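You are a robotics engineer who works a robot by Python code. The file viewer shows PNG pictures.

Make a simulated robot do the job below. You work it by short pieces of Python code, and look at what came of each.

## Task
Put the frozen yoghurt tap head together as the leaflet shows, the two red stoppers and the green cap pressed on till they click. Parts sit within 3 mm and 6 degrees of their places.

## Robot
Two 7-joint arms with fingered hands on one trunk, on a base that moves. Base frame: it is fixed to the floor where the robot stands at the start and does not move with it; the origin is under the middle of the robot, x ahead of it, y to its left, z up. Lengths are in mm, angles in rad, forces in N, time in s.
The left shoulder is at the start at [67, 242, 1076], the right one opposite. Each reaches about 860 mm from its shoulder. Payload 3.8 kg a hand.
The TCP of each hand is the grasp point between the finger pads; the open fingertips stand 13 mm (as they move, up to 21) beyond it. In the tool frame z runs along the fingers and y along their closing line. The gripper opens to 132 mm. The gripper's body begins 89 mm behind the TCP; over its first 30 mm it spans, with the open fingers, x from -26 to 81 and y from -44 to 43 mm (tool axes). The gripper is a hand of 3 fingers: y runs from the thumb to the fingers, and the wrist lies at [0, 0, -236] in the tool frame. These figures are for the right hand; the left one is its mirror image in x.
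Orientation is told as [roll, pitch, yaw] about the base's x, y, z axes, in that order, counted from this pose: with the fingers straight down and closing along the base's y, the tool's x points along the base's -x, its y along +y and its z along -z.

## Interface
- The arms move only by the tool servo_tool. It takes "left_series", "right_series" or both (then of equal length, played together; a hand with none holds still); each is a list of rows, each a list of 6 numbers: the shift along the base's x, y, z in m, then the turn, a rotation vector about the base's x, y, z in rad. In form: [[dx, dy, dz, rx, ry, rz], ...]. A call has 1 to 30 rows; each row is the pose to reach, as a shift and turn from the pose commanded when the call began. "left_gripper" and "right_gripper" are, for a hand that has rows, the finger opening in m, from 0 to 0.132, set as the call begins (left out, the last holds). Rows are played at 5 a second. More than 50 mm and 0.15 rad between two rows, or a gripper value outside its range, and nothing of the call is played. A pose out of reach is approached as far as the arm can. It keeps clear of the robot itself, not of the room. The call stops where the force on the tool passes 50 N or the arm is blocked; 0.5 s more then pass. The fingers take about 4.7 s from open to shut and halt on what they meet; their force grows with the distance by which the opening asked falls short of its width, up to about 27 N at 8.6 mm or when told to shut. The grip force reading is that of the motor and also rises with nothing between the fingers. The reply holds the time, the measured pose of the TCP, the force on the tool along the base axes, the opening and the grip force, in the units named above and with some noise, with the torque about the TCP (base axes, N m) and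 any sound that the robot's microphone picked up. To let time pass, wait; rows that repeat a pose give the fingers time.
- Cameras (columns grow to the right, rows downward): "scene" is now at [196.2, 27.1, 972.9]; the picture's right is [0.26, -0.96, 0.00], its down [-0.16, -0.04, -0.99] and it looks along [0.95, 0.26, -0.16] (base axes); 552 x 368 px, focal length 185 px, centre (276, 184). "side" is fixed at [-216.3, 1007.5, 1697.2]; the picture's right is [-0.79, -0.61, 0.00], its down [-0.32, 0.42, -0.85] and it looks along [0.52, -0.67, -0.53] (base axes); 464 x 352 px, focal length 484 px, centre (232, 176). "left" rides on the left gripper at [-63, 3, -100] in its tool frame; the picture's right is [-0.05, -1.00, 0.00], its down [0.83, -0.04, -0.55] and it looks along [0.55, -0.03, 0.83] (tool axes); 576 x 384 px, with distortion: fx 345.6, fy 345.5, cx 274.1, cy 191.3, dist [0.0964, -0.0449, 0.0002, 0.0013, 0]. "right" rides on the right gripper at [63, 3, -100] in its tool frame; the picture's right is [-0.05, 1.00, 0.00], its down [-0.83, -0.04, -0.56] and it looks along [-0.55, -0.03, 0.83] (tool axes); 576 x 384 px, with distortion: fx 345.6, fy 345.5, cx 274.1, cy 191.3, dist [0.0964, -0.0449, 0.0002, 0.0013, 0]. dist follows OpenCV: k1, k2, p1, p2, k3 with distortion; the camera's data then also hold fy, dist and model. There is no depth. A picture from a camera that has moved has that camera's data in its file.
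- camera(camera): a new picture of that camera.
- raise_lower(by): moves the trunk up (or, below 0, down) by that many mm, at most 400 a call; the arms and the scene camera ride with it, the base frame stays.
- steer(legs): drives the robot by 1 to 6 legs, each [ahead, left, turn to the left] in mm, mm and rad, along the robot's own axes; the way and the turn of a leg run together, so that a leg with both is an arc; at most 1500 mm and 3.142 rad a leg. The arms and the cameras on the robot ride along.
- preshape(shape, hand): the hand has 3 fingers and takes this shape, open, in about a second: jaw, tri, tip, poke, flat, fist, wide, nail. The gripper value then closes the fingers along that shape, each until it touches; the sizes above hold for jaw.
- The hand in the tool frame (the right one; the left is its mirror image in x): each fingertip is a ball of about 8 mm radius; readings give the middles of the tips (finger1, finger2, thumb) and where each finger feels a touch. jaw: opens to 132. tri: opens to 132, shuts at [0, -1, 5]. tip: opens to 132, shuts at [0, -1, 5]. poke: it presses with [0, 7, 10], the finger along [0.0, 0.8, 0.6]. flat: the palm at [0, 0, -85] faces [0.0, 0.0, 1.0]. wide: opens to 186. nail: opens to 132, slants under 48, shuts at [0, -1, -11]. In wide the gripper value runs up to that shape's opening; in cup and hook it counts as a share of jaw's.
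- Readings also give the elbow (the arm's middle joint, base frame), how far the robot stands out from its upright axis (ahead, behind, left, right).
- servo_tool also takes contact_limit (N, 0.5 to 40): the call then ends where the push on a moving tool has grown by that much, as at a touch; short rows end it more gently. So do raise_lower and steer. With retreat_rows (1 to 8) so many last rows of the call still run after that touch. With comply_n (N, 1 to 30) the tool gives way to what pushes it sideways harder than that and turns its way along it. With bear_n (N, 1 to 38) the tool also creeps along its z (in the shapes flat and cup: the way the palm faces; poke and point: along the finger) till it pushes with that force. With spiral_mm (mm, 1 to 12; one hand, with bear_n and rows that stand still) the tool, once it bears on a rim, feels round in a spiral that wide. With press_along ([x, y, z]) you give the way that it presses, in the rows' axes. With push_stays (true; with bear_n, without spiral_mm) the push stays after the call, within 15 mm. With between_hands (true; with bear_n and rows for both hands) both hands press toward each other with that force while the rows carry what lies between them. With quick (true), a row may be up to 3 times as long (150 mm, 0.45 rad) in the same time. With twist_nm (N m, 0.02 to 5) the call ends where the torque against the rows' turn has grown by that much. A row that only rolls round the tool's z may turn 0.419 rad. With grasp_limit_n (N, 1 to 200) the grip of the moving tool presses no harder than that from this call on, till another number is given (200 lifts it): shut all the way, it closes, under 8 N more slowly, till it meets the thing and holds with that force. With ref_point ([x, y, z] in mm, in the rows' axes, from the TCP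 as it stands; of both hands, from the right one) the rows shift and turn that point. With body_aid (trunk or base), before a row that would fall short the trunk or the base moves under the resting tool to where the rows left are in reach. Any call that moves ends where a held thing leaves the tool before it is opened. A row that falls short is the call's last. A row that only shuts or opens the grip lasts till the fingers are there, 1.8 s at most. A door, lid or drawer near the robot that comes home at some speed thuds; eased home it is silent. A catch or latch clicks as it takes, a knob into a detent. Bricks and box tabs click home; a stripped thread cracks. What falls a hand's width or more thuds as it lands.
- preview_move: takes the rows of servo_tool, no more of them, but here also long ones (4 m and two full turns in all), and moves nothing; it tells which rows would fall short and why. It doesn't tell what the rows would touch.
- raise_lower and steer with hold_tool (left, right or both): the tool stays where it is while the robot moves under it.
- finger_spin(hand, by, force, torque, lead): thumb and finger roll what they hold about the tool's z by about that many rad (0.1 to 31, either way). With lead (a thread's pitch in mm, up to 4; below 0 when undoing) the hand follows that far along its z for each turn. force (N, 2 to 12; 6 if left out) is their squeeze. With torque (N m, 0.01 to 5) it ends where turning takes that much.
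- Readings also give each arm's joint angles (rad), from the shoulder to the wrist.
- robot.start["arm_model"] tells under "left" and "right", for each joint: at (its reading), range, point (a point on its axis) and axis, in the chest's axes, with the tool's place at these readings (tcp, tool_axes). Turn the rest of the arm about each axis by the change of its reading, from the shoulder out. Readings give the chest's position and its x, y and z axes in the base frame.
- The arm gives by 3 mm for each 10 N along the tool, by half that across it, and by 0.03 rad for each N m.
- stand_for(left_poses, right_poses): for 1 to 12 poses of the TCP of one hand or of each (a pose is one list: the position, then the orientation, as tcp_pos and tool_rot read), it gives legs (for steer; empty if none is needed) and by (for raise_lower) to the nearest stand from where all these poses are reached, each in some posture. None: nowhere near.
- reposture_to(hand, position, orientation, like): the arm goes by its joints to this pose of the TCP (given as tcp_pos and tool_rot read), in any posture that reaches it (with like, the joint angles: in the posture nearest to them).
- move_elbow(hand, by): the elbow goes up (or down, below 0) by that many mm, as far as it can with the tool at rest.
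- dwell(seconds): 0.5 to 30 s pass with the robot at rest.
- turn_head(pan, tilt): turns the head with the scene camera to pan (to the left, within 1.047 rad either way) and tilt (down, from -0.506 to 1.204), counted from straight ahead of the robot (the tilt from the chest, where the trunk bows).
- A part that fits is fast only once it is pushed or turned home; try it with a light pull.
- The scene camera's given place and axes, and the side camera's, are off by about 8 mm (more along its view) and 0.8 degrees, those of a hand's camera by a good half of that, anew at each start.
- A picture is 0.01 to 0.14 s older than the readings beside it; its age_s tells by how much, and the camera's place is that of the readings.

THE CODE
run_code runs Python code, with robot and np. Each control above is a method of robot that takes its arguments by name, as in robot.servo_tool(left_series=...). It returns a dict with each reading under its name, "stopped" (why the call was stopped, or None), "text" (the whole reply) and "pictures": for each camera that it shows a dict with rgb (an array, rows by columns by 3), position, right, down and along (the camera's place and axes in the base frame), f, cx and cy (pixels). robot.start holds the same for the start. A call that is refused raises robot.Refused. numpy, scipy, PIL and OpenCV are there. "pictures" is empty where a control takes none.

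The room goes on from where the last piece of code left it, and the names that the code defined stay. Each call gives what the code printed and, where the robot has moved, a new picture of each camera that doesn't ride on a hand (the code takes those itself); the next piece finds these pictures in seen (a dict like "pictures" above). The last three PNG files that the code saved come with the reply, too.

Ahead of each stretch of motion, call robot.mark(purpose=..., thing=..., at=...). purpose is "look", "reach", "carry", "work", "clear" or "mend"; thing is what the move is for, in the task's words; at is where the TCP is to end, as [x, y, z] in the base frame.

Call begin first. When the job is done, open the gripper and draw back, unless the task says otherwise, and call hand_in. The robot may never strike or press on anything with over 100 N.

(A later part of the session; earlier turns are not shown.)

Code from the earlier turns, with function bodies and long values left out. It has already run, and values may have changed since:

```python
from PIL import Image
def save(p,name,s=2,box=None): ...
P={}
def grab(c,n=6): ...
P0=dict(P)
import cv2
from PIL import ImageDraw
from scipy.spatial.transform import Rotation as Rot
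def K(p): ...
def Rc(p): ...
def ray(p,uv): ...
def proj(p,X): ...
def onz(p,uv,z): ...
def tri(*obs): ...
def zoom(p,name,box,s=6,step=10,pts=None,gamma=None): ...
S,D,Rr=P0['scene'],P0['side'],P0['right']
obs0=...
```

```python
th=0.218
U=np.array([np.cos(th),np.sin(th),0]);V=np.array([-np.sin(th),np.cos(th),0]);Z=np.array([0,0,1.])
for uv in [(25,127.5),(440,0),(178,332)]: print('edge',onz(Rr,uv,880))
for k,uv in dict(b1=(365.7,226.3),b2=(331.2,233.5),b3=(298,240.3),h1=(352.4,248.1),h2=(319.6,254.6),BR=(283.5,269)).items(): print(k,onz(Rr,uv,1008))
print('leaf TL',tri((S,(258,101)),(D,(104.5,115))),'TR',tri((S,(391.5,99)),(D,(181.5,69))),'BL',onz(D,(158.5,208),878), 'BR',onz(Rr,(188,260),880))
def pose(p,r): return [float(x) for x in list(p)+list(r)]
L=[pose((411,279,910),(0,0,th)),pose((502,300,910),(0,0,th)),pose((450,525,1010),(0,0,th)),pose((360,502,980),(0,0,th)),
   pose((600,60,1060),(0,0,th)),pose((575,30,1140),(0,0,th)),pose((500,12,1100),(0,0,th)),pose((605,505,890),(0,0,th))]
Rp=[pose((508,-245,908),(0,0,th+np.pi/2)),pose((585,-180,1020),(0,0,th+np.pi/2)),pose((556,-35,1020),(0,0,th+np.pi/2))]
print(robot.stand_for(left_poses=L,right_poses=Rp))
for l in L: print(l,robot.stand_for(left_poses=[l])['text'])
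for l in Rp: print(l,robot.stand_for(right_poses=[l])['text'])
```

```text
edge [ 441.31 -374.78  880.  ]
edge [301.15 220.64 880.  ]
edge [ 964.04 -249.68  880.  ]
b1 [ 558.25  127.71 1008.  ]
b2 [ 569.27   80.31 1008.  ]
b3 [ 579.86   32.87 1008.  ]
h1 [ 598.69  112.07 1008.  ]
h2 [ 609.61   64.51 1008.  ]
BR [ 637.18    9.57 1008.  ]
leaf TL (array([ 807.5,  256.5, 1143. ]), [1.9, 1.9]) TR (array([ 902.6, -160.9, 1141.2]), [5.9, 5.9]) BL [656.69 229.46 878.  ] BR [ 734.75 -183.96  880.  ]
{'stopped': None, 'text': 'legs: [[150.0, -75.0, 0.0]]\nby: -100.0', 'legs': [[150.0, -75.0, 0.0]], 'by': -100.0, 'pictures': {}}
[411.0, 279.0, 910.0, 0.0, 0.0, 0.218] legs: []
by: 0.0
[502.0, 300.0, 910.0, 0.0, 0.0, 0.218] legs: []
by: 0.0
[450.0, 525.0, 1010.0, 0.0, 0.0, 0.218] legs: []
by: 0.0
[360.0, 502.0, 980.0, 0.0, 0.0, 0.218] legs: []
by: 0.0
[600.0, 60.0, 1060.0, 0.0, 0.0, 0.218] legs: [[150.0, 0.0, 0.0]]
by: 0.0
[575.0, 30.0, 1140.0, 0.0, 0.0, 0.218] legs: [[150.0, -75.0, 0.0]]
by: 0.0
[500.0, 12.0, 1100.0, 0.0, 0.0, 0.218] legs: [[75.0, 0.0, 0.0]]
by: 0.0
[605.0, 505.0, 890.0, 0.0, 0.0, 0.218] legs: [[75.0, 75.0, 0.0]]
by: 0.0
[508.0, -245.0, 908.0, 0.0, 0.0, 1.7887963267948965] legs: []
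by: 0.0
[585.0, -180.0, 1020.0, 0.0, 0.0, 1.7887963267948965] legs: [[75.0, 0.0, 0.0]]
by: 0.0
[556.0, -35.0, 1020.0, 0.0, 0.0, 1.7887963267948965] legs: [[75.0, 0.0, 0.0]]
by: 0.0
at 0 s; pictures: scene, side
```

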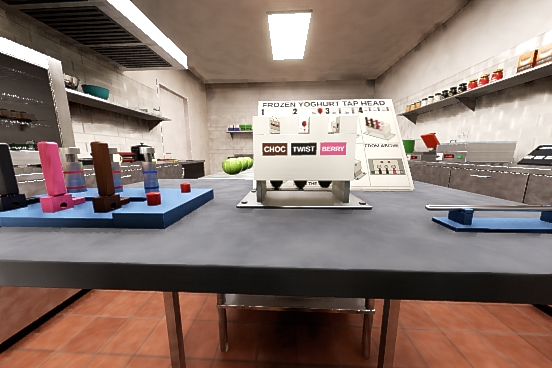

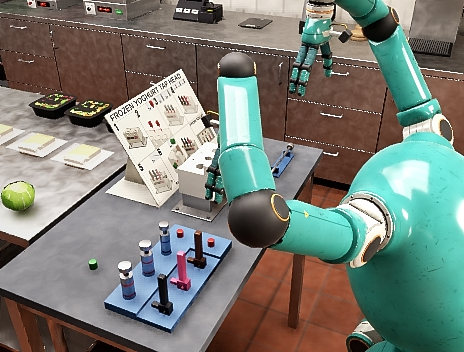

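```python
from scipy.optimize import least_squares
AM=robot.start['arm_model']
R0=np.diag([-1.,1,-1])
def rpy2R(r): return Rot.from_euler('xyz',r).as_matrix()@R0
def R2rpy(R): return Rot.from_matrix(R@R0.T).as_euler('xyz')
def rod(a,t):
    a=np.array(a,float);a/=np.linalg.norm(a);Kx=np.array([[0,-a[2],a[1]],[a[2],0,-a[0]],[-a[1],a[0],0]])
    return np.eye(3)+np.sin(t)*Kx+(1-np.cos(t))*Kx@Kx
def fk(h,q):
    m=AM[h];R=np.eye(3);t=np.zeros(3);pts=[]
    for i in range(7):
        p=np.array(m['point'][i]);pts.append(R@p+t)
        Ri=rod(m['axis'][i],q[i]-m['at'][i]);t=R@(p-Ri@p)+t;R=R@Ri
    return R@np.array(m['tcp'])+t,R@np.array(m['tool_axes']).T,pts
st=robot.start
Cp=np.array(st['chest position']);CR=np.array(st['chest axes']).T
for h in ['left','right']:
    p,R,pts=fk(h,st[h+'_joint angles']);print(Cp+CR@p,R2rpy(CR@R),[ (Cp+CR@x).round() for x in pts])
def chest(x,y,hd,dz=0):
    Rz=rod([0,0,1],hd);return np.array([x,y,dz])+Rz@np.array([36.5,1,1086.3]),Rz@CR
def ik(h,pos,R,ch,q0=None,n=6,seed=0):
    cp,cR=ch;pt=cR.T@(np.array(pos)-cp);Rt=cR.T@R;rg=np.array(AM[h]['range']);rs=np.random.RandomState(seed);best=None
    def f(q):
        p,Rq,_=fk(h,q);m=np.minimum(q-rg[:,0],rg[:,1]-q)
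        return np.r_[(p-pt)/10,Rot.from_matrix(Rq@Rt.T).as_rotvec()*30,0.3*np.exp(-m/0.3)]
    for i in range(n):
        s=np.array(q0 if q0 is not None else AM[h]['at']) if i==0 else rs.uniform(rg[:,0],rg[:,1])
        s=np.clip(s,rg[:,0]+1e-3,rg[:,1]-1e-3)
        r=least_squares(f,s,bounds=(rg[:,0],rg[:,1]),max_nfev=40)
        if best is None or r.cost<best.cost-1e-5: best=r
    q=best.x;m=np.minimum(q-rg[:,0],rg[:,1]-q)
    return q,np.linalg.norm(best.fun[:6])*10,m.min(),cp+cR@fk(h,q)[2][3]
th=0.225
U=np.array([np.cos(th),np.sin(th),0]);V=np.array([-np.sin(th),np.cos(th),0])
import time
for b in [(100,0,0,0),(100,0,0,90),(130,-30,0,0),(130,-30,0,90)]:
    print(b)
    for l in L:
        q,e,m,el=ik('left',l[:3],rpy2R(l[3:]),chest(*b),n=1);print('  ',l[:3],q,round(e,1),round(m,2),el.round())
```

```text
[ 302.4   317.62 1157.59] [-0. -0.  0.] [array([  56.,  173., 1078.]), array([  66.,  241., 1076.]), array([  75.,  324., 1124.]), array([ 116.,  506., 1255.]), array([ 182.,  459., 1313.]), array([ 302.,  318., 1394.]), array([ 302.,  318., 1339.])]
[ 303.33   12.15 1287.47] [-0. -0.  0.] [array([  56., -175., 1078.]), array([  76., -232., 1111.]), array([ 132., -244., 1188.]), array([ 261., -244., 1376.]), array([ 286., -170., 1438.]), array([ 303.,   12., 1524.]), array([ 303.,   12., 1469.])]
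(100, 0, 0, 0)
   [411.0, 279.0, 910.0] [-0.52  2.01  1.12  2.42 -1.27  1.37 -0.25] 0.1 0.09 [ 253.  528. 1197.]
   [502.0, 300.0, 910.0] [-0.5   2.18  0.97  2.08 -1.22  1.29 -0.5 ] 0.0 0.38 [ 291.  500. 1218.]
   [450.0, 525.0, 1010.0] [-0.75  1.7   1.48  1.74 -1.31  1.83 -1.14] 0.0 0.18 [ 164.  557. 1164.]
   [360.0, 502.0, 980.0] [-0.84  1.42  1.56  2.1  -1.28  1.8  -1.07] 0.0 0.21 [  75.  554. 1141.]
   [600.0, 60.0, 1060.0] [-0.65  2.57  1.57  1.74 -1.06  1.46 -0.27] 92.8 0.0 [ 374.  407. 1246.]
   [575.0, 30.0, 1140.0] [-0.48  2.57  1.57  1.71 -0.93  1.52 -0.24] 113.9 0.0 [ 355.  402. 1275.]
   [500.0, 12.0, 1100.0] [-0.45  2.57  1.57  1.9  -0.88  1.45 -0.07] 95.2 0.0 [ 351.  401. 1280.]
   [605.0, 505.0, 890.0] [ 1.71  1.68 -1.34  1.46 -1.35  1.46 -1.18] 0.0 0.54 [ 308.  529. 1151.]
(100, 0, 0, 90)
   [411.0, 279.0, 910.0] [-0.65  2.14  0.87  2.44 -1.56  1.08 -0.16] 0.1 0.07 [ 287.  512. 1287.]
   [502.0, 300.0, 910.0] [-0.68  2.28  0.87  2.09 -1.37  1.02 -0.44] 0.0 0.29 [ 322.  486. 1296.]
   [450.0, 525.0, 1010.0] [-0.6   1.64  1.11  1.85 -1.4   1.62 -1.13] 0.0 0.39 [ 154.  562. 1228.]
   [360.0, 502.0, 980.0] [-0.71  1.36  1.2   2.18 -1.47  1.63 -1.07] 0.0 0.33 [  66.  556. 1197.]
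   [600.0, 60.0, 1060.0] [-0.82  2.57  1.57  1.84 -1.2   1.32 -0.23] 89.5 0.0 [ 389.  414. 1303.]
   [575.0, 30.0, 1140.0] [-0.63  2.57  1.57  1.83 -1.05  1.4  -0.19] 102.2 0.0 [ 373.  407. 1338.]
   [500.0, 12.0, 1100.0] [-0.63  2.57  1.57  2.04 -1.05  1.32 -0.01] 91.0 0.0 [ 372.  406. 1339.]
   [605.0, 505.0, 890.0] [ 1.23  1.57 -0.93  1.44 -1.5   1.38 -1.15] 0.0 0.63 [ 312.  534. 1181.]
(130, -30, 0, 0)
   [411.0, 279.0, 910.0] [-0.59  1.83  1.21  2.5  -1.29  1.46 -0.32] 0.1 0.01 [ 235.  520. 1170.]
   [502.0, 300.0, 910.0] [-0.35  2.03  0.86  2.18 -1.26  1.36 -0.53] 0.0 0.34 [ 283.  496. 1200.]
   [450.0, 525.0, 1010.0] [-0.82  1.61  1.54  1.74 -1.32  1.84 -1.24] 0.0 0.16 [ 164.  528. 1159.]
   [360.0, 502.0, 980.0] [-0.88  1.32  1.58  2.07 -1.3   1.81 -1.21] 0.0 0.19 [  72.  516. 1137.]
   [600.0, 60.0, 1060.0] [-0.63  2.57  1.57  1.75 -1.04  1.53 -0.26] 60.6 0.0 [ 402.  376. 1249.]
   [575.0, 30.0, 1140.0] [-0.45  2.57  1.57  1.71 -0.9   1.6  -0.22] 82.7 0.0 [ 381.  371. 1279.]
   [500.0, 12.0, 1100.0] [-0.41  2.57  1.57  1.93 -0.85  1.51 -0.04] 65.3 0.0 [ 376.  370. 1285.]
   [605.0, 505.0, 890.0] [ 1.22  1.74 -0.8   1.48 -1.39  1.52 -1.23] 0.0 0.48 [ 306.  513. 1135.]
(130, -30, 0, 90)
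   [411.0, 279.0, 910.0] [-0.8   1.94  1.    2.51 -1.62  1.17 -0.24] 0.4 0.0 [ 264.  511. 1264.]
   [502.0, 300.0, 910.0] [-0.56  2.14  0.73  2.19 -1.42  1.05 -0.47] 0.0 0.33 [ 314.  482. 1291.]
   [450.0, 525.0, 1010.0] [-0.67  1.55  1.19  1.85 -1.42  1.65 -1.23] 0.0 0.36 [ 152.  533. 1219.]
   [360.0, 502.0, 980.0] [-0.75  1.25  1.24  2.16 -1.49  1.65 -1.21] 0.0 0.35 [  62.  516. 1189.]
   [600.0, 60.0, 1060.0] [-0.81  2.57  1.57  1.87 -1.19  1.39 -0.2 ] 57.1 0.0 [ 418.  384. 1305.]
   [575.0, 30.0, 1140.0] [-0.61  2.57  1.57  1.85 -1.02  1.46 -0.16] 70.5 0.0 [ 400.  376. 1342.]
   [500.0, 12.0, 1100.0] [-0.6   2.57  1.57  2.08 -1.02  1.36  0.03] 61.5 0.0 [ 399.  375. 1344.]
   [605.0, 505.0, 890.0] [ 1.12  1.67 -0.9   1.48 -1.43  1.32 -1.22] 0.0 0.69 [ 315.  514. 1197.]
at 0 s; pictures: none, as the robot has not moved
```

```python
qn=[2.0,0.8,-1.3,1.5,-1.3,1.5,-0.3]
t0=time.time()
for b in [(0,0,0,0),(60,0,0,0),(100,0,0,0),(100,0,0,90),(90,40,0.225,0),(90,40,0.225,90)]:
    print(b)
    for l in L:
        q,e,m,el=ik('left',l[:3],rpy2R(l[3:]),chest(*b),q0=qn,n=1);print('  ',l[:3],q,round(e,1),round(m,2),el.round())
print(time.time()-t0)
```

```text
(0, 0, 0, 0)
   [411.0, 279.0, 910.0] [ 2.14  1.63 -1.6   2.2  -1.34  1.41 -0.36] 0.0 0.31 [ 226.  510. 1188.]
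   [502.0, 300.0, 910.0] [ 2.16  1.47 -1.68  1.82 -1.31  1.4  -0.59] 0.0 0.61 [ 269.  483. 1189.]
   [450.0, 525.0, 1010.0] [ 2.27  1.86 -1.65  1.52 -1.3   1.73 -1.22] 0.0 0.28 [ 156.  536. 1191.]
   [360.0, 502.0, 980.0] [ 1.49  2.19 -1.03  1.91 -1.14  1.52 -1.16] 0.0 0.38 [  62.  532. 1219.]
   [600.0, 60.0, 1060.0] [ 2.52  0.65 -1.83  0.94 -0.93  1.63 -0.62] 0.0 0.38 [ 363.  240. 1262.]
   [575.0, 30.0, 1140.0] [ 2.67  0.54 -1.91  0.74 -0.78  1.78 -0.67] 0.0 0.23 [ 340.  196. 1295.]
   [500.0, 12.0, 1100.0] [ 2.6   0.74 -1.61  1.31 -0.96  1.67 -0.26] 0.0 0.34 [ 344.  263. 1291.]
   [605.0, 505.0, 890.0] [ 2.01  1.31 -1.78  0.86 -1.16  1.44 -1.42] 0.0 0.57 [ 311.  458. 1154.]
(60, 0, 0, 0)
   [411.0, 279.0, 910.0] [ 1.38  1.67 -0.7   2.4  -1.34  1.58 -0.22] 0.1 0.12 [ 258.  536. 1136.]
   [502.0, 300.0, 910.0] [ 2.13  1.61 -1.63  2.07 -1.33  1.41 -0.48] 0.0 0.44 [ 291.  508. 1187.]
   [450.0, 525.0, 1010.0] [ 1.18  2.12 -0.69  1.7  -1.11  1.6  -1.25] 0.0 0.41 [ 152.  530. 1224.]
   [360.0, 502.0, 980.0] [ 1.82  2.35 -1.31  2.08 -1.18  1.58 -1.17] 0.0 0.22 [  62.  529. 1203.]
   [600.0, 60.0, 1060.0] [ 2.52  0.82 -1.69  1.32 -1.01  1.6  -0.38] 0.0 0.4 [ 412.  291. 1271.]
   [575.0, 30.0, 1140.0] [ 2.67  0.73 -1.68  1.16 -0.9   1.74 -0.38] 0.0 0.26 [ 392.  256. 1307.]
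   [500.0, 12.0, 1100.0] [ 2.59  0.83 -1.49  1.57 -0.96  1.66 -0.05] 0.0 0.35 [ 398.  290. 1293.]
   [605.0, 505.0, 890.0] [ 2.01  1.55 -1.72  1.26 -1.25  1.4  -1.26] 0.0 0.6 [ 309.  504. 1166.]
(100, 0, 0, 0)
   [411.0, 279.0, 910.0] [ 1.04  1.68 -0.3   2.51 -1.3   1.63 -0.15] 0.1 0.0 [ 277.  545. 1122.]
   [502.0, 300.0, 910.0] [ 2.1   1.7  -1.57  2.22 -1.34  1.42 -0.41] 0.0 0.29 [ 305.  522. 1185.]
   [450.0, 525.0, 1010.0] [ 1.46  2.23 -0.97  1.83 -1.1   1.59 -1.26] 0.0 0.34 [ 151.  527. 1228.]
   [360.0, 502.0, 980.0] [ 1.96  2.47 -1.39  2.17 -1.2   1.64 -1.19] 0.1 0.1 [  63.  522. 1185.]
   [600.0, 60.0, 1060.0] [ 2.52  0.9  -1.61  1.51 -1.02  1.6  -0.24] 0.0 0.41 [ 445.  315. 1273.]
   [575.0, 30.0, 1140.0] [ 2.66  0.81 -1.58  1.36 -0.91  1.74 -0.23] 0.0 0.27 [ 427.  281. 1309.]
   [500.0, 12.0, 1100.0] [ 2.58  0.86 -1.42  1.71 -0.94  1.66  0.08] 0.0 0.35 [ 435.  301. 1293.]
   [605.0, 505.0, 890.0] [ 1.97  1.69 -1.67  1.46 -1.29  1.4  -1.19] 0.0 0.61 [ 310.  524. 1169.]
(100, 0, 0, 90)
   [411.0, 279.0, 910.0] [ 0.68  1.3  -0.18  2.51 -1.71  1.82 -0.18] 2.0 0.0 [ 274.  535. 1077.]
   [502.0, 300.0, 910.0] [ 1.65  1.63 -1.35  2.23 -1.56  1.3  -0.35] 0.0 0.29 [ 322.  525. 1227.]
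   [450.0, 525.0, 1010.0] [ 1.64  2.19 -1.35  1.94 -1.24  1.37 -1.21] 0.0 0.37 [ 155.  538. 1295.]
   [360.0, 502.0, 980.0] [ 1.72  2.45 -1.55  2.25 -1.31  1.25 -1.2 ] 0.1 0.11 [  74.  516. 1302.]
   [600.0, 60.0, 1060.0] [ 2.37  0.9  -1.62  1.65 -1.15  1.45 -0.16] 0.0 0.56 [ 464.  325. 1321.]
   [575.0, 30.0, 1140.0] [ 2.5   0.85 -1.56  1.58 -1.03  1.58 -0.13] 0.0 0.43 [ 451.  301. 1359.]
   [500.0, 12.0, 1100.0] [ 2.43  0.86 -1.46  1.88 -1.09  1.5   0.17] 0.0 0.51 [ 458.  308. 1343.]
   [605.0, 505.0, 890.0] [ 1.67  1.62 -1.54  1.45 -1.34  1.22 -1.18] 0.0 0.79 [ 323.  525. 1223.]
(90, 40, 0.225, 0)
   [411.0, 279.0, 910.0] [ 2.21  1.32 -1.56  2.34 -1.32  1.36 -0.13] 0.0 0.17 [ 285.  545. 1201.]
   [502.0, 300.0, 910.0] [ 2.22  1.22 -1.64  1.99 -1.3   1.36 -0.38] 0.0 0.52 [ 313.  525. 1200.]
   [450.0, 525.0, 1010.0] [ 2.37  1.73 -1.68  1.79 -1.22  1.67 -1.04] 0.0 0.33 [ 161.  589. 1206.]
   [360.0, 502.0, 980.0] [ 1.08  2.09 -0.46  2.12 -1.09  1.5  -1.01] 0.0 0.39 [  71.  578. 1225.]
   [600.0, 60.0, 1060.0] [ 2.56  0.43 -1.61  1.05 -0.97  1.62 -0.45] 0.0 0.39 [ 398.  278. 1265.]
   [575.0, 30.0, 1140.0] [ 2.71  0.33 -1.61  0.84 -0.86  1.78 -0.48] 0.0 0.23 [ 373.  236. 1297.]
   [500.0, 12.0, 1100.0] [ 2.62  0.46 -1.4   1.33 -0.97  1.67 -0.11] 0.0 0.33 [ 382.  283. 1290.]
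   [605.0, 505.0, 890.0] [ 2.11  1.23 -1.75  1.27 -1.23  1.39 -1.15] 0.0 0.62 [ 311.  537. 1171.]
(90, 40, 0.225, 90)
   [411.0, 279.0, 910.0] [ 2.07  1.24 -1.71  2.35 -1.6   1.21 -0.04] 0.0 0.17 [ 310.  540. 1253.]
   [502.0, 300.0, 910.0] [ 2.02  1.16 -1.66  2.   -1.5   1.24 -0.33] 0.0 0.51 [ 330.  526. 1240.]
   [450.0, 525.0, 1010.0] [ 2.09  1.74 -1.62  1.89 -1.32  1.46 -1.01] 0.0 0.55 [ 161.  597. 1273.]
   [360.0, 502.0, 980.0] [ 0.81  2.06 -0.47  2.2  -1.25  1.24 -0.96] 0.0 0.31 [  86.  584. 1304.]
   [600.0, 60.0, 1060.0] [ 2.42  0.44 -1.61  1.22 -1.1   1.47 -0.35] 0.0 0.53 [ 418.  297. 1312.]
   [575.0, 30.0, 1140.0] [ 2.55  0.4  -1.55  1.13 -1.    1.6  -0.33] 0.0 0.4 [ 400.  271. 1351.]
   [500.0, 12.0, 1100.0] [ 2.48  0.46 -1.43  1.51 -1.09  1.52 -0.01] 0.0 0.49 [ 407.  296. 1338.]
   [605.0, 505.0, 890.0] [ 1.89  1.19 -1.66  1.26 -1.33  1.26 -1.13] 0.0 0.75 [ 320.  540. 1211.]
2.503469705581665
at 0 s; pictures: none, as the robot has not moved
```

```python
p0=np.array(st['left_tcp_pos'])
for l in L:
    d=(np.array(l[:3])-p0)/1000
    r=robot.preview_move(left_series=[list(d)+[0,0,th]])
    print(l[:3],r['text'])
print(r.keys())
p0r=np.array(st['right_tcp_pos'])
for l in Rp:
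  for yaw in (th+np.pi/2,th-np.pi/2):
    d=(np.array(l[:3])-p0r)/1000
    r=robot.preview_move(right_series=[list(d)+[0,0,yaw]])
    print(l[:3],round(yaw,2),r['text'])
```

```text
[411.0, 279.0, 910.0] every row is in reach
left fingertips at the last pose, as now bent (base frame): [[406.0, 353.0, 905.0], [383.0, 347.0, 905.0], [428.0, 205.0, 906.0]]
[502.0, 300.0, 910.0] every row is in reach
left fingertips at the last pose, as now bent (base frame): [[497.0, 374.0, 905.0], [474.0, 368.0, 905.0], [519.0, 226.0, 906.0]]
[450.0, 525.0, 1010.0] every row is in reach
left fingertips at the last pose, as now bent (base frame): [[445.0, 599.0, 1005.0], [422.0, 593.0, 1005.0], [467.0, 451.0, 1006.0]]
[360.0, 502.0, 980.0] every row is in reach
left fingertips at the last pose, as now bent (base frame): [[355.0, 576.0, 975.0], [332.0, 570.0, 975.0], [377.0, 428.0, 976.0]]
[600.0, 60.0, 1060.0] left hand would fall short: row 1 (row 1: joint 2 at its end (1 is at the shoulder); short by 198.0 mm and 0.105 rad; another posture of the arm reaches the last pose; with body_aid the robot looks for a place from which the rows are in reach)
left fingertips at the last pose, as now bent (base frame): [[595.0, 134.0, 1055.0], [572.0, 128.0, 1055.0], [617.0, -14.0, 1056.0]]
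[575.0, 30.0, 1140.0] left hand would fall short: row 1 (row 1: joint 2 at its end (1 is at the shoulder); short by 213.0 mm and 0.105 rad; another posture of the arm reaches the last pose; with body_aid the robot looks for a place from which the rows are in reach)
left fingertips at the last pose, as now bent (base frame): [[570.0, 104.0, 1135.0], [547.0, 98.0, 1135.0], [592.0, -44.0, 1136.0]]
[500.0, 12.0, 1100.0] left hand would fall short: row 1 (row 1: joint 2 at its end (1 is at the shoulder); short by 175.0 mm and 0.105 rad; another posture of the arm reaches the last pose; with body_aid the robot looks for a place from which the rows are in reach)
left fingertips at the last pose, as now bent (base frame): [[495.0, 86.0, 1095.0], [472.0, 80.0, 1095.0], [517.0, -62.0, 1096.0]]
[605.0, 505.0, 890.0] left hand would fall short: row 1 (row 1: joint 2 at its end (1 is at the shoulder); short by 20.0 mm and 0.017 rad; another posture of the arm reaches the last pose; with body_aid the robot looks for a place from which the rows are in reach)
left fingertips at the last pose, as now bent (base frame): [[600.0, 579.0, 885.0], [577.0, 573.0, 885.0], [622.0, 431.0, 886.0]]
dict_keys(['stopped', 'text', 'left hand would fall short', 'left fingertips at the last pose, as now bent (base frame)', 'pictures'])
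[508.0, -245.0, 908.0] 1.8 every row is in reach
right fingertips at the last pose, as now bent (base frame): [[440.0, -273.0, 903.0], [434.0, -250.0, 903.0], [582.0, -228.0, 904.0]]
[508.0, -245.0, 908.0] -1.35 every row is in reach
right fingertips at the last pose, as now bent (base frame): [[579.0, -217.0, 903.0], [584.0, -240.0, 903.0], [436.0, -262.0, 904.0]]
[585.0, -180.0, 1020.0] 1.8 every row is in reach
right fingertips at the last pose, as now bent (base frame): [[517.0, -208.0, 1015.0], [511.0, -185.0, 1015.0], [659.0, -163.0, 1016.0]]
[585.0, -180.0, 1020.0] -1.35 every row is in reach
right fingertips at the last pose, as now bent (base frame): [[656.0, -152.0, 1015.0], [661.0, -175.0, 1015.0], [513.0, -197.0, 1016.0]]
[556.0, -35.0, 1020.0] 1.8 every row is in reach
right fingertips at the last pose, as now bent (base frame): [[488.0, -63.0, 1015.0], [482.0, -40.0, 1015.0], [630.0, -18.0, 1016.0]]
[556.0, -35.0, 1020.0] -1.35 every row is in reach
right fingertips at the last pose, as now bent (base frame): [[627.0, -7.0, 1015.0], [632.0, -30.0, 1015.0], [484.0, -52.0, 1016.0]]
at 0 s; pictures: scene, side
```

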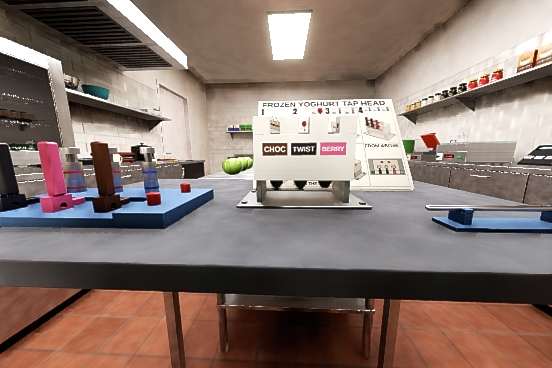

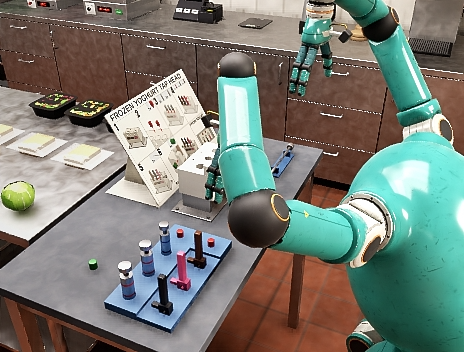

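```python
def grab(c,n=5):
    ps=[robot.camera(camera=c)['pictures'][c] for i in range(n)]
    p=dict(ps[-1]); p['rgb']=np.clip(np.mean([np.asarray(q['rgb']).astype(np.float32) for q in ps],0),0,255).round().astype(np.uint8)
    for k in ['position','right','down','along']: p[k]=np.mean([q[k] for q in ps],0)
    u_,s_,vt=np.linalg.svd(Rc(p));M=u_@vt;p['right'],p['down'],p['along']=M.T
    p['sd']=np.std([q['position'] for q in ps],0)
    return p
g=grab('left');print(g['position'],g['sd'])
print(robot.camera(camera='left').keys())
ch=(Cp,CR)
q1,e,m,el=ik('left',(502,300,1080),rpy2R((0,0,th)),ch,q0=qn,n=1);print(q1,e,m,el)
qa=np.array(st['left_joint angles'])
for s in np.linspace(0,1,9):
    p,R,pts=fk('left',qa+(q1-qa)*s);print((Cp+CR@p).round(),R2rpy(CR@R),(Cp+CR@pts[3]).round())
# cap poses
for yaw in (th,th-np.pi/2,th+np.pi/2,th+np.pi):
    Rg=rpy2R((0,0,yaw));Rp_=rod(U,-np.pi/2)@Rg
    a=ik('left',(605,505,890),Rg,ch,q0=qn,n=1);b=ik('left',(505,185,1020),Rp_,ch,q0=a[0],n=1)
    print(round(yaw,2),Rp_[:,2],a,b,sep='\n  ')
```

```text
[ 366.7  323.2 1256.8] [0. 0. 0.]
dict_keys(['stopped', 'text', 'taken', 'pictures'])
[ 2.57  1.43 -1.75  1.59 -1.09  1.73 -0.68] 0.019163459140527216 0.27445320573601895 [ 255.9   458.57 1254.96]
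[ 302.  318. 1158.] [-0. -0.  0.] [ 116.  506. 1255.]
[ 324.  341. 1147.] [-0.12 -0.01  0.11] [ 114.  523. 1228.]
[ 349.  354. 1131.] [-0.22  0.01  0.17] [ 124.  534. 1203.]
[ 378.  355. 1111.] [-0.29  0.04  0.2 ] [ 145.  538. 1183.]
[ 408.  344. 1093.] [-0.32  0.08  0.2 ] [ 174.  534. 1174.]
[ 436.  326. 1078.] [-0.3   0.1   0.19] [ 204.  523. 1176.]
[ 461.  307. 1070.] [-0.24  0.1   0.18] [ 231.  505. 1192.]
[ 483.  297. 1069.] [-0.13  0.07  0.19] [ 250.  483. 1219.]
[ 502.  300. 1080.] [-0.   -0.    0.23] [ 256.  459. 1255.]
0.23
  [ 0.22 -0.97  0.  ]
  (array([ 2.01,  1.31, -1.78,  0.86, -1.16,  1.44, -1.42]), np.float64(0.004713251371061433), np.float64(0.5681389435672002), array([ 311.03,  456.78, 1153.72]))
  (array([ 1.03,  1.61, -0.77,  1.85,  0.2 ,  0.82, -1.89]), np.float64(0.021032709659707365), np.float64(0.6600783449958283), array([ 189.79,  541.84, 1087.88]))
-1.35
  [ 0.22 -0.97  0.  ]
  (array([ 1.76,  1.3 , -1.25,  0.86, -1.48,  1.59, -2.95]), np.float64(0.16265033594864267), np.float64(0.054371238532787025), array([ 308.48,  466.25, 1116.67]))
  (array([ 0.71,  0.86,  0.2 ,  1.83, -0.96,  1.15, -2.52]), np.float64(0.06487091277782546), np.float64(0.47999738121676705), array([193.77, 464.13, 877.64]))
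1.8
  [ 0.22 -0.97  0.  ]
  (array([ 2.01,  1.31, -1.78,  0.86, -1.16,  1.44,  0.15]), np.float64(0.004712055714390502), np.float64(0.568004942336249), array([ 311.09,  456.73, 1153.69]))
  (array([ 1.29,  1.67, -1.1 ,  1.86,  0.34,  0.85, -0.44]), np.float64(0.009436973595470863), np.float64(0.649921638929168), array([ 196.2 ,  537.82, 1114.46]))
3.37
  [ 0.22 -0.97  0.  ]
  (array([ 2.45,  1.4 , -2.57,  1.88, -2.08,  0.71, -3.  ]), np.float64(214.5461848365802), np.float64(1.7408297026122455e-13), array([ 272.25,  466.74, 1218.43]))
  (array([ 2.07,  1.67, -2.04,  1.86, -2.55, -0.94, -2.26]), np.float64(0.01815994648781813), np.float64(0.3165254565923199), array([ 215.01,  520.07, 1169.04]))
at 0 s; pictures: none, as the robot has not moved
```

```python
robot.mark(purpose='reach',thing='red stopper',at=[502,300,910])
r=robot.reposture_to(hand='left',position=[502,300,1080],orientation=[0,0,th],like=[2.45,1.43,-1.7,1.59,-1.15,1.73,-0.68])
print(r['text']); last=r
V1={c:grab(c) for c in ['left','right','side','scene']}
save(V1['left'],'l.png');save(V1['right'],'r.png');save(V1['side'],'s.png',5,(80,60,320,260))
```

```text
time: 4.3
left_tcp_pos: [502.9, 299.6, 1081.1]
left_tool_rot: [-0.001, 0.003, 0.226]
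left_contact_force: [0.8, 0.2, 0.4]
left_moment: [0.02, 0.0, 0.02]
left_grip_width: 131.8
left_grip_force: 0.0
left_shape: jaw
left_fingertips: [[-12.0, 74.0, 4.6], [10.9, 74.0, 6.1], [0.2, -75.3, 4.1]]
left_joint angles: [2.48, 1.436, -1.634, 1.593, -1.122, 1.772, -0.663]
left_elbow: [263.3, 459.6, 1244.7]
right_tcp_pos: [302.7, 13.5, 1287.4]
right_tool_rot: [0.0, 0.001, 0.0]
right_contact_force: [-0.1, 0.1, -0.6]
right_moment: [0.03, -0.03, -0.02]
right_grip_width: 132.0
right_grip_force: 0.1
right_shape: jaw
right_fingertips: [[11.5, 74.7, 4.8], [-12.4, 74.3, 5.1], [0.1, -74.4, 3.9]]
right_joint angles: [2.943, 0.721, -1.321, 1.29, 2.478, -2.011, -0.093]
right_elbow: [261.9, -242.7, 1378.3]
trunk travel left (down, up): [-387.0, 95.0]
robot x, y, heading: [1.0, -2.0, 0.002]
stands out: [589.0, 280.0, 537.0, 313.0]
chest position: [37.5, -0.9, 1086.3]
chest axes: [[0.9026, 0.0, -0.4305], [0.0, 1.0, 0.0], [0.4305, 0.0, 0.9026]]
head pan, tilt: [0.265, 0.164]
at 4 s; pictures: scene, side, l.png, r.png, s.png
```

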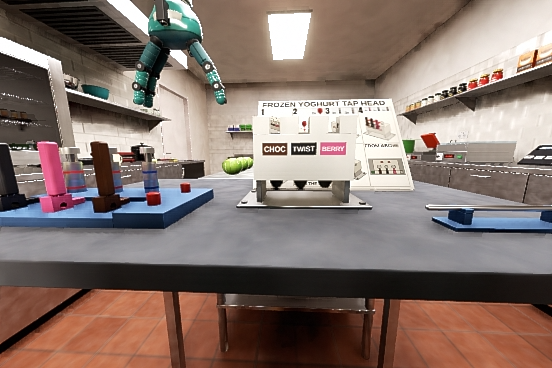

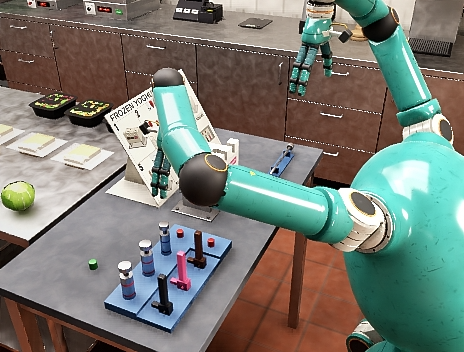

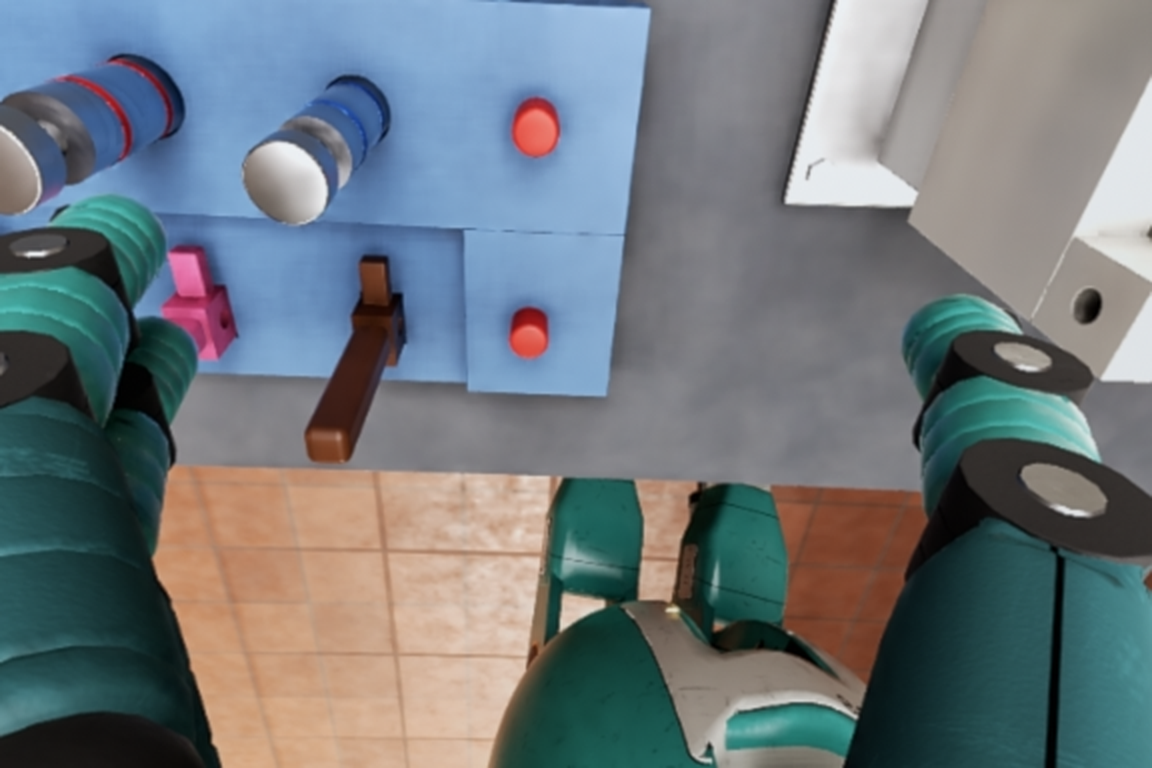

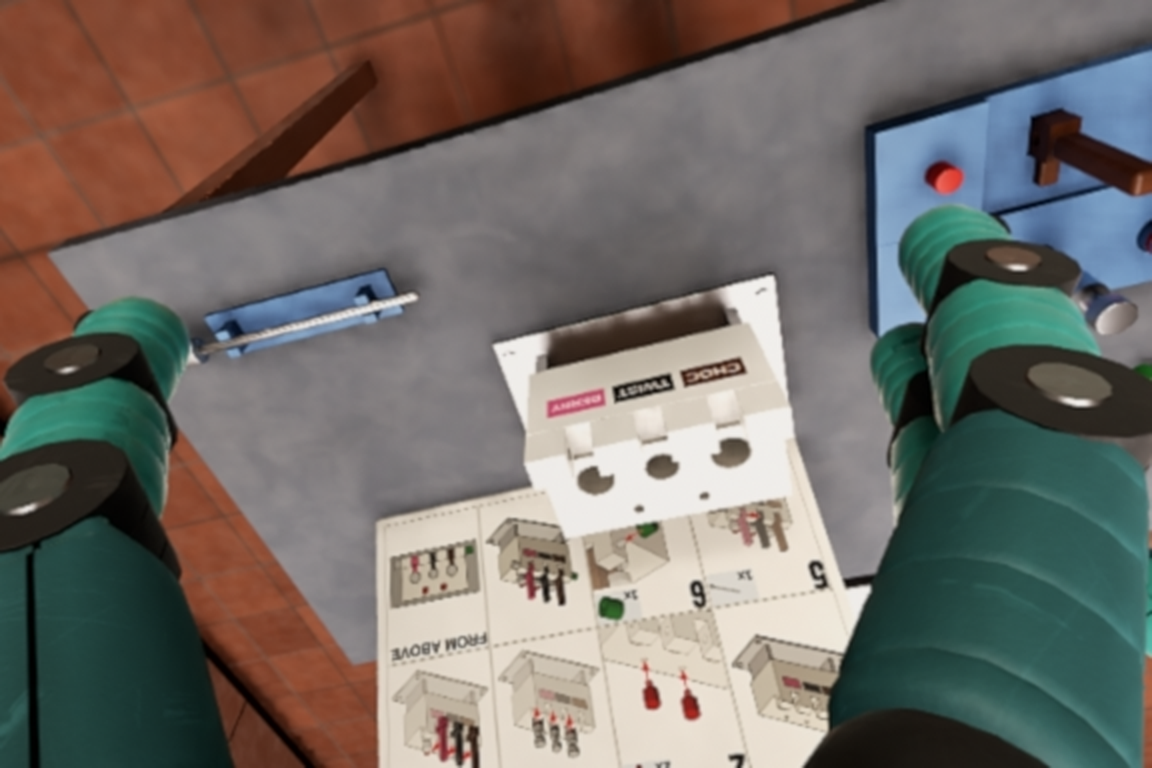

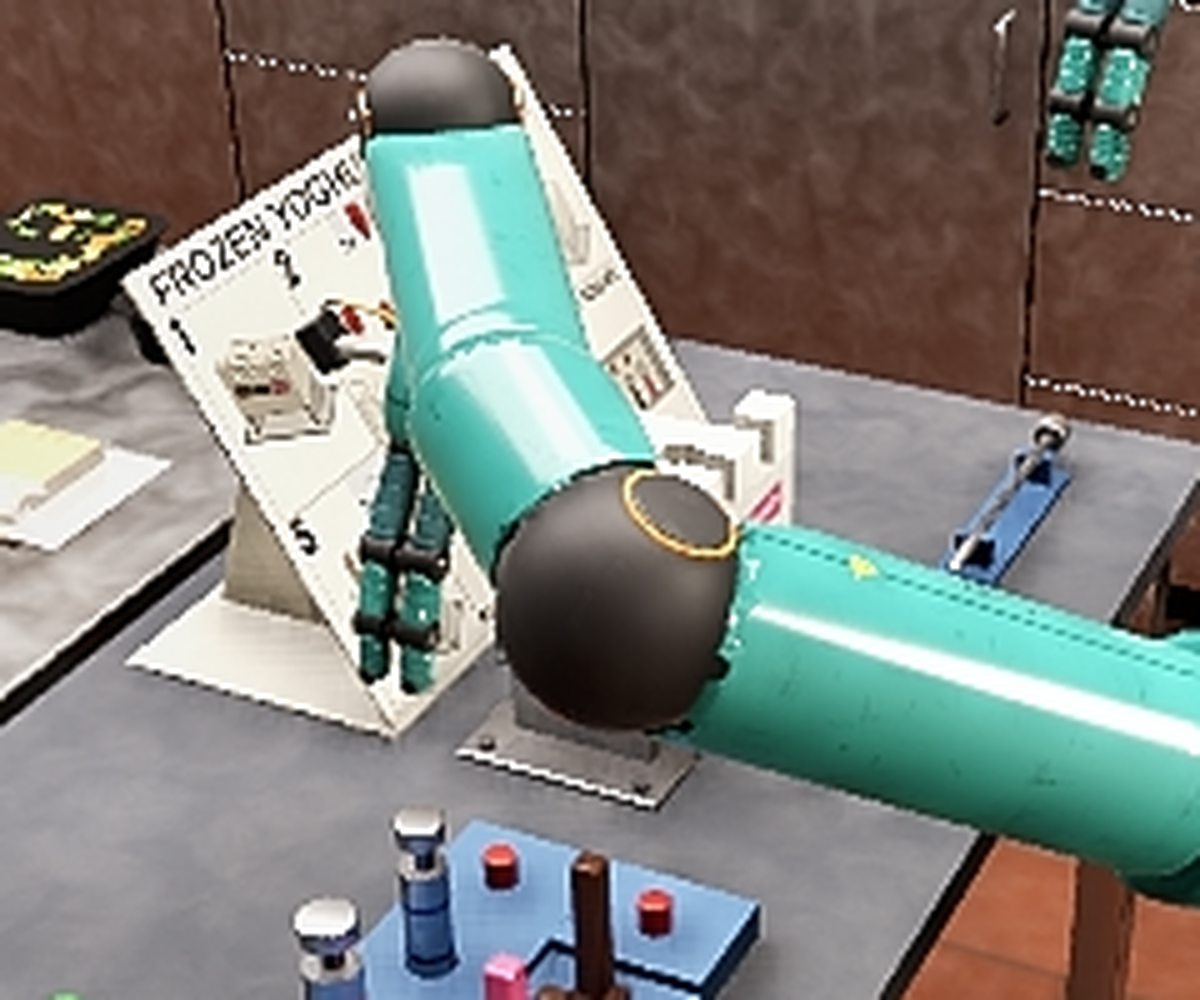

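```python
from scipy.spatial.transform import Slerp
from scipy.ndimage import gaussian_filter1d
cmd={'left':[np.array([502,300,1080.]),rpy2R((0,0,th))],'right':[np.array(st['right_tcp_pos']),rpy2R((0,0,0))]}
def meas(h,r=None):
    r=r or last; return [np.array(r[h+'_tcp_pos'],float),rpy2R(r[h+'_tool_rot'])]
def W(p): p=np.array(p,float); return np.stack([p@U,p@V,p@Z],-1)
def B(u,v=None,z=None):
    if v is None: u,v,z=u
    return u*U+v*V+z*Z
def show(r,h='left'):
    print('t',r['time'],'stopped:',r['stopped'])
    for hh in ([h] if h!='both' else ['left','right']):
        print(' ',hh,'uvz',W(r[hh+'_tcp_pos']),'rot',r[hh+'_tool_rot'],'F(uvz)',W(r[hh+'_contact_force']),'M',W(r[hh+'_moment']),'w',r[hh+'_grip_width'],'gf',r[hh+'_grip_force'])
        print('   tips',r[hh+'_fingertips'],'q',r[hh+'_joint angles'])
    known=set(robot.start.keys())
    for k in r:
        if k not in known: print('  >>',k,':',r[k])
def path(h,wps,n,blend=25):
    # wps: list of (pos,R); corners rounded, smooth start and stop
    ps=np.array([cmd[h][0]]+[w[0] for w in wps],float);Rs=Rot.from_matrix([cmd[h][1]]+[w[1] for w in wps])
    seg=np.array([max(np.linalg.norm(ps[i+1]-ps[i]),150*(Rs[i+1]*Rs[i].inv()).magnitude(),1e-3) for i in range(len(wps))])
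    s=np.r_[0,np.cumsum(seg)];N=1001;ss=np.linspace(0,s[-1],N)
    pp=np.stack([np.interp(ss,s,ps[:,k]) for k in range(3)],1)
    rv=(Slerp(s,Rs)(np.clip(ss,0,s[-1]))*Rs[0].inv()).as_rotvec()
    X=np.c_[pp,rv]
    if len(wps)>1 and blend>0:
        Xe=np.r_[2*X[0]-X[:0:-1],X,2*X[-1]-X[-2::-1]]
        X=gaussian_filter1d(Xe,blend/2/s[-1]*N,axis=0,mode='nearest')[N-1:2*N-1]
    t=np.arange(1,n+1)/n;tt=t*t*(3-2*t)
    Y=np.stack([np.interp(tt*s[-1],ss,X[:,k]) for k in range(6)],1)
    Y[:,:3]=(Y[:,:3]-ps[0])/1000
    return Y
def nrows(h,wps,speed,blend):
    for n in range(2,31):
        Y=np.r_[np.zeros((1,6)),path(h,wps,n,blend)];d=np.diff(Y,axis=0)
        if np.linalg.norm(d[:,:3],axis=1).max()<=speed/5000 and np.linalg.norm(d[:,3:],axis=1).max()<=0.14: return n
    return 30
def go(left=None,right=None,n=None,speed=200,blend=25,lg=None,rg=None,preview=False,quiet=False,**kw):
    global last
    hs={h:w for h,w in (('left',left),('right',right)) if w is not None}
    n=max([n or 1]+[nrows(h,w,speed,blend) for h,w in hs.items()])
    a={h+'_series':path(h,w,n,blend).tolist() for h,w in hs.items()}
    pv=robot.preview_move(**a)['text']
    if preview: print(n,pv);return
    if 'every row is in reach' not in pv: raise RuntimeError(pv)
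    if lg is not None: a['left_gripper']=lg/1000
    if rg is not None: a['right_gripper']=rg/1000
    r=robot.servo_tool(**a,**kw);last=r
    for h,w in hs.items():
        cmd[h]=[np.array(w[-1][0],float),np.array(w[-1][1])]
        if r['stopped'] or 'bear_n' in kw or 'comply_n' in kw: cmd[h]=meas(h,r)
    if not quiet: show(r,'both' if len(hs)==2 else list(hs)[0])
    return r
VW={}
def snap(name,c='left',n=5):
    p=grab(c,n);p['cam']=c
    if c in ('left','right'): p['tcp']=meas(c);p['tips']=np.array(last[c+'_fingertips'])
    VW[name]=p;return p
snap('L1')
for k,c in (('S0','scene'),('D0','side'),('R0','right')): snap(k,c)
print(onz(VW['L1'],(268,66.5),912),onz(VW['L1'],(264.5,170),912))
Rg=rpy2R((0,0,th-0.7))
robot.mark(purpose='reach',thing='red stopper',at=[502,300,910])
r=go(left=[((502,300,985),Rg)],n=14,lg=40)
print(r['pictures'].keys())
save(snap('L2'),'l.png');save(snap('D2','side'),'s.png',6,(110,150,270,290))
```

```text
[496.5  302.86 912.  ] [409.88 282.52 912.  ]
t 7.4 stopped: None
  left uvz [556.38 180.   984.8 ] rot [0.002, 0.002, -0.472] F(uvz) [ 0.16  0.68 -0.5 ] M [ 0.01 -0.02 -0.02] w 40.3 gf 0.0
   tips [[-12.1, 27.5, 5.3], [12.5, 27.9, 4.9], [0.1, -28.4, 4.6]] q [2.281, 1.48, -1.627, 1.759, -1.222, 1.574, -1.307]
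  >> left joints allow a turn about the tool's z of : [1.745, -4.363]
dict_keys([])
at 7 s; pictures: scene, side, l.png, s.png
```

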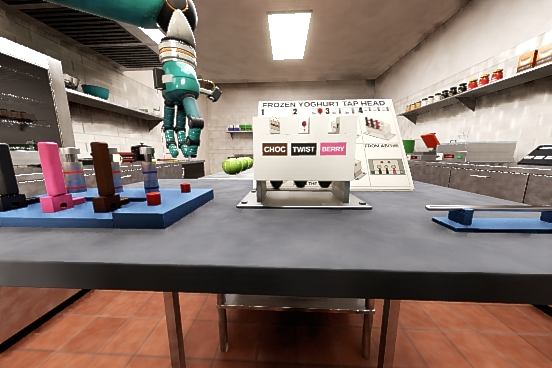

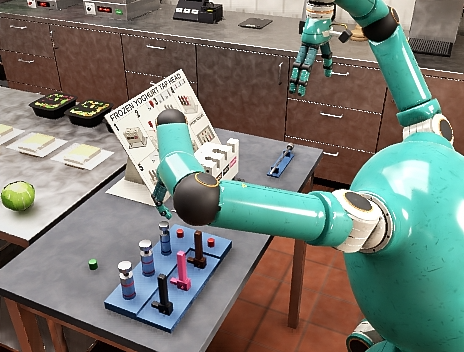

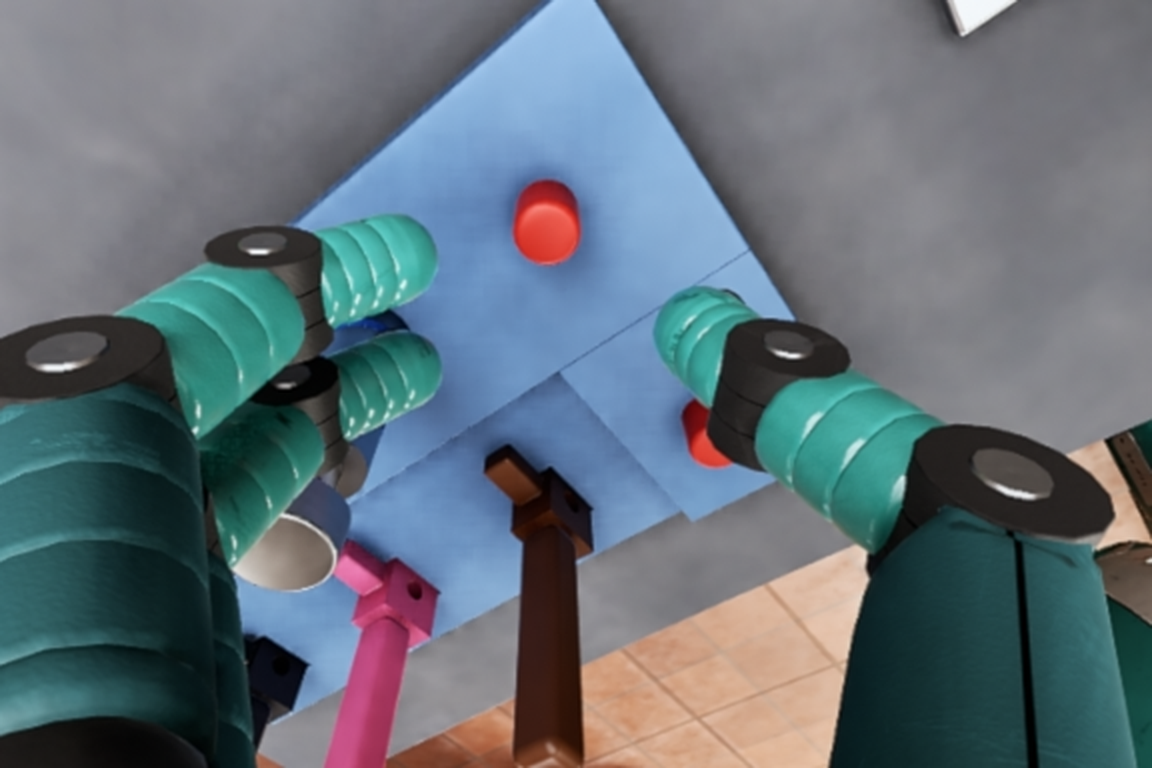

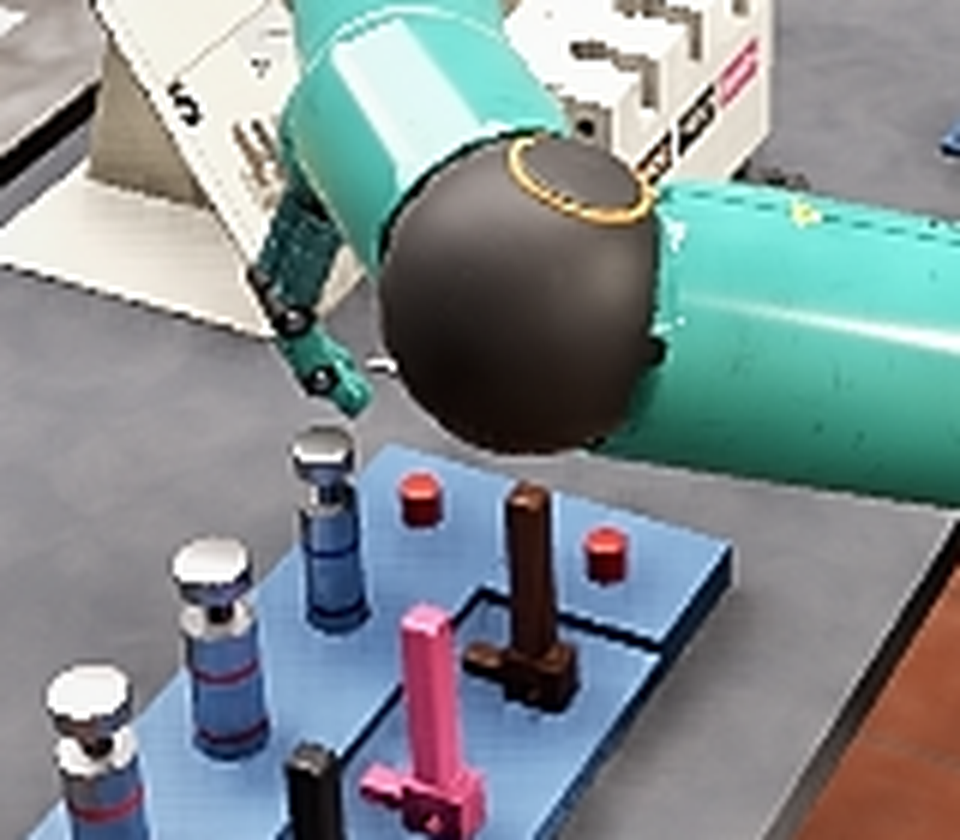

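```python
zoom(VW['L1'],'a.png',(110,0,340,240),5)
zoom(VW['L2'],'b.png',(160,70,400,330),5)
zoom(VW['L1'],'c.png',(380,0,576,200),5)
```

```text
at 7 s; pictures: a.png, b.png, c.png
```

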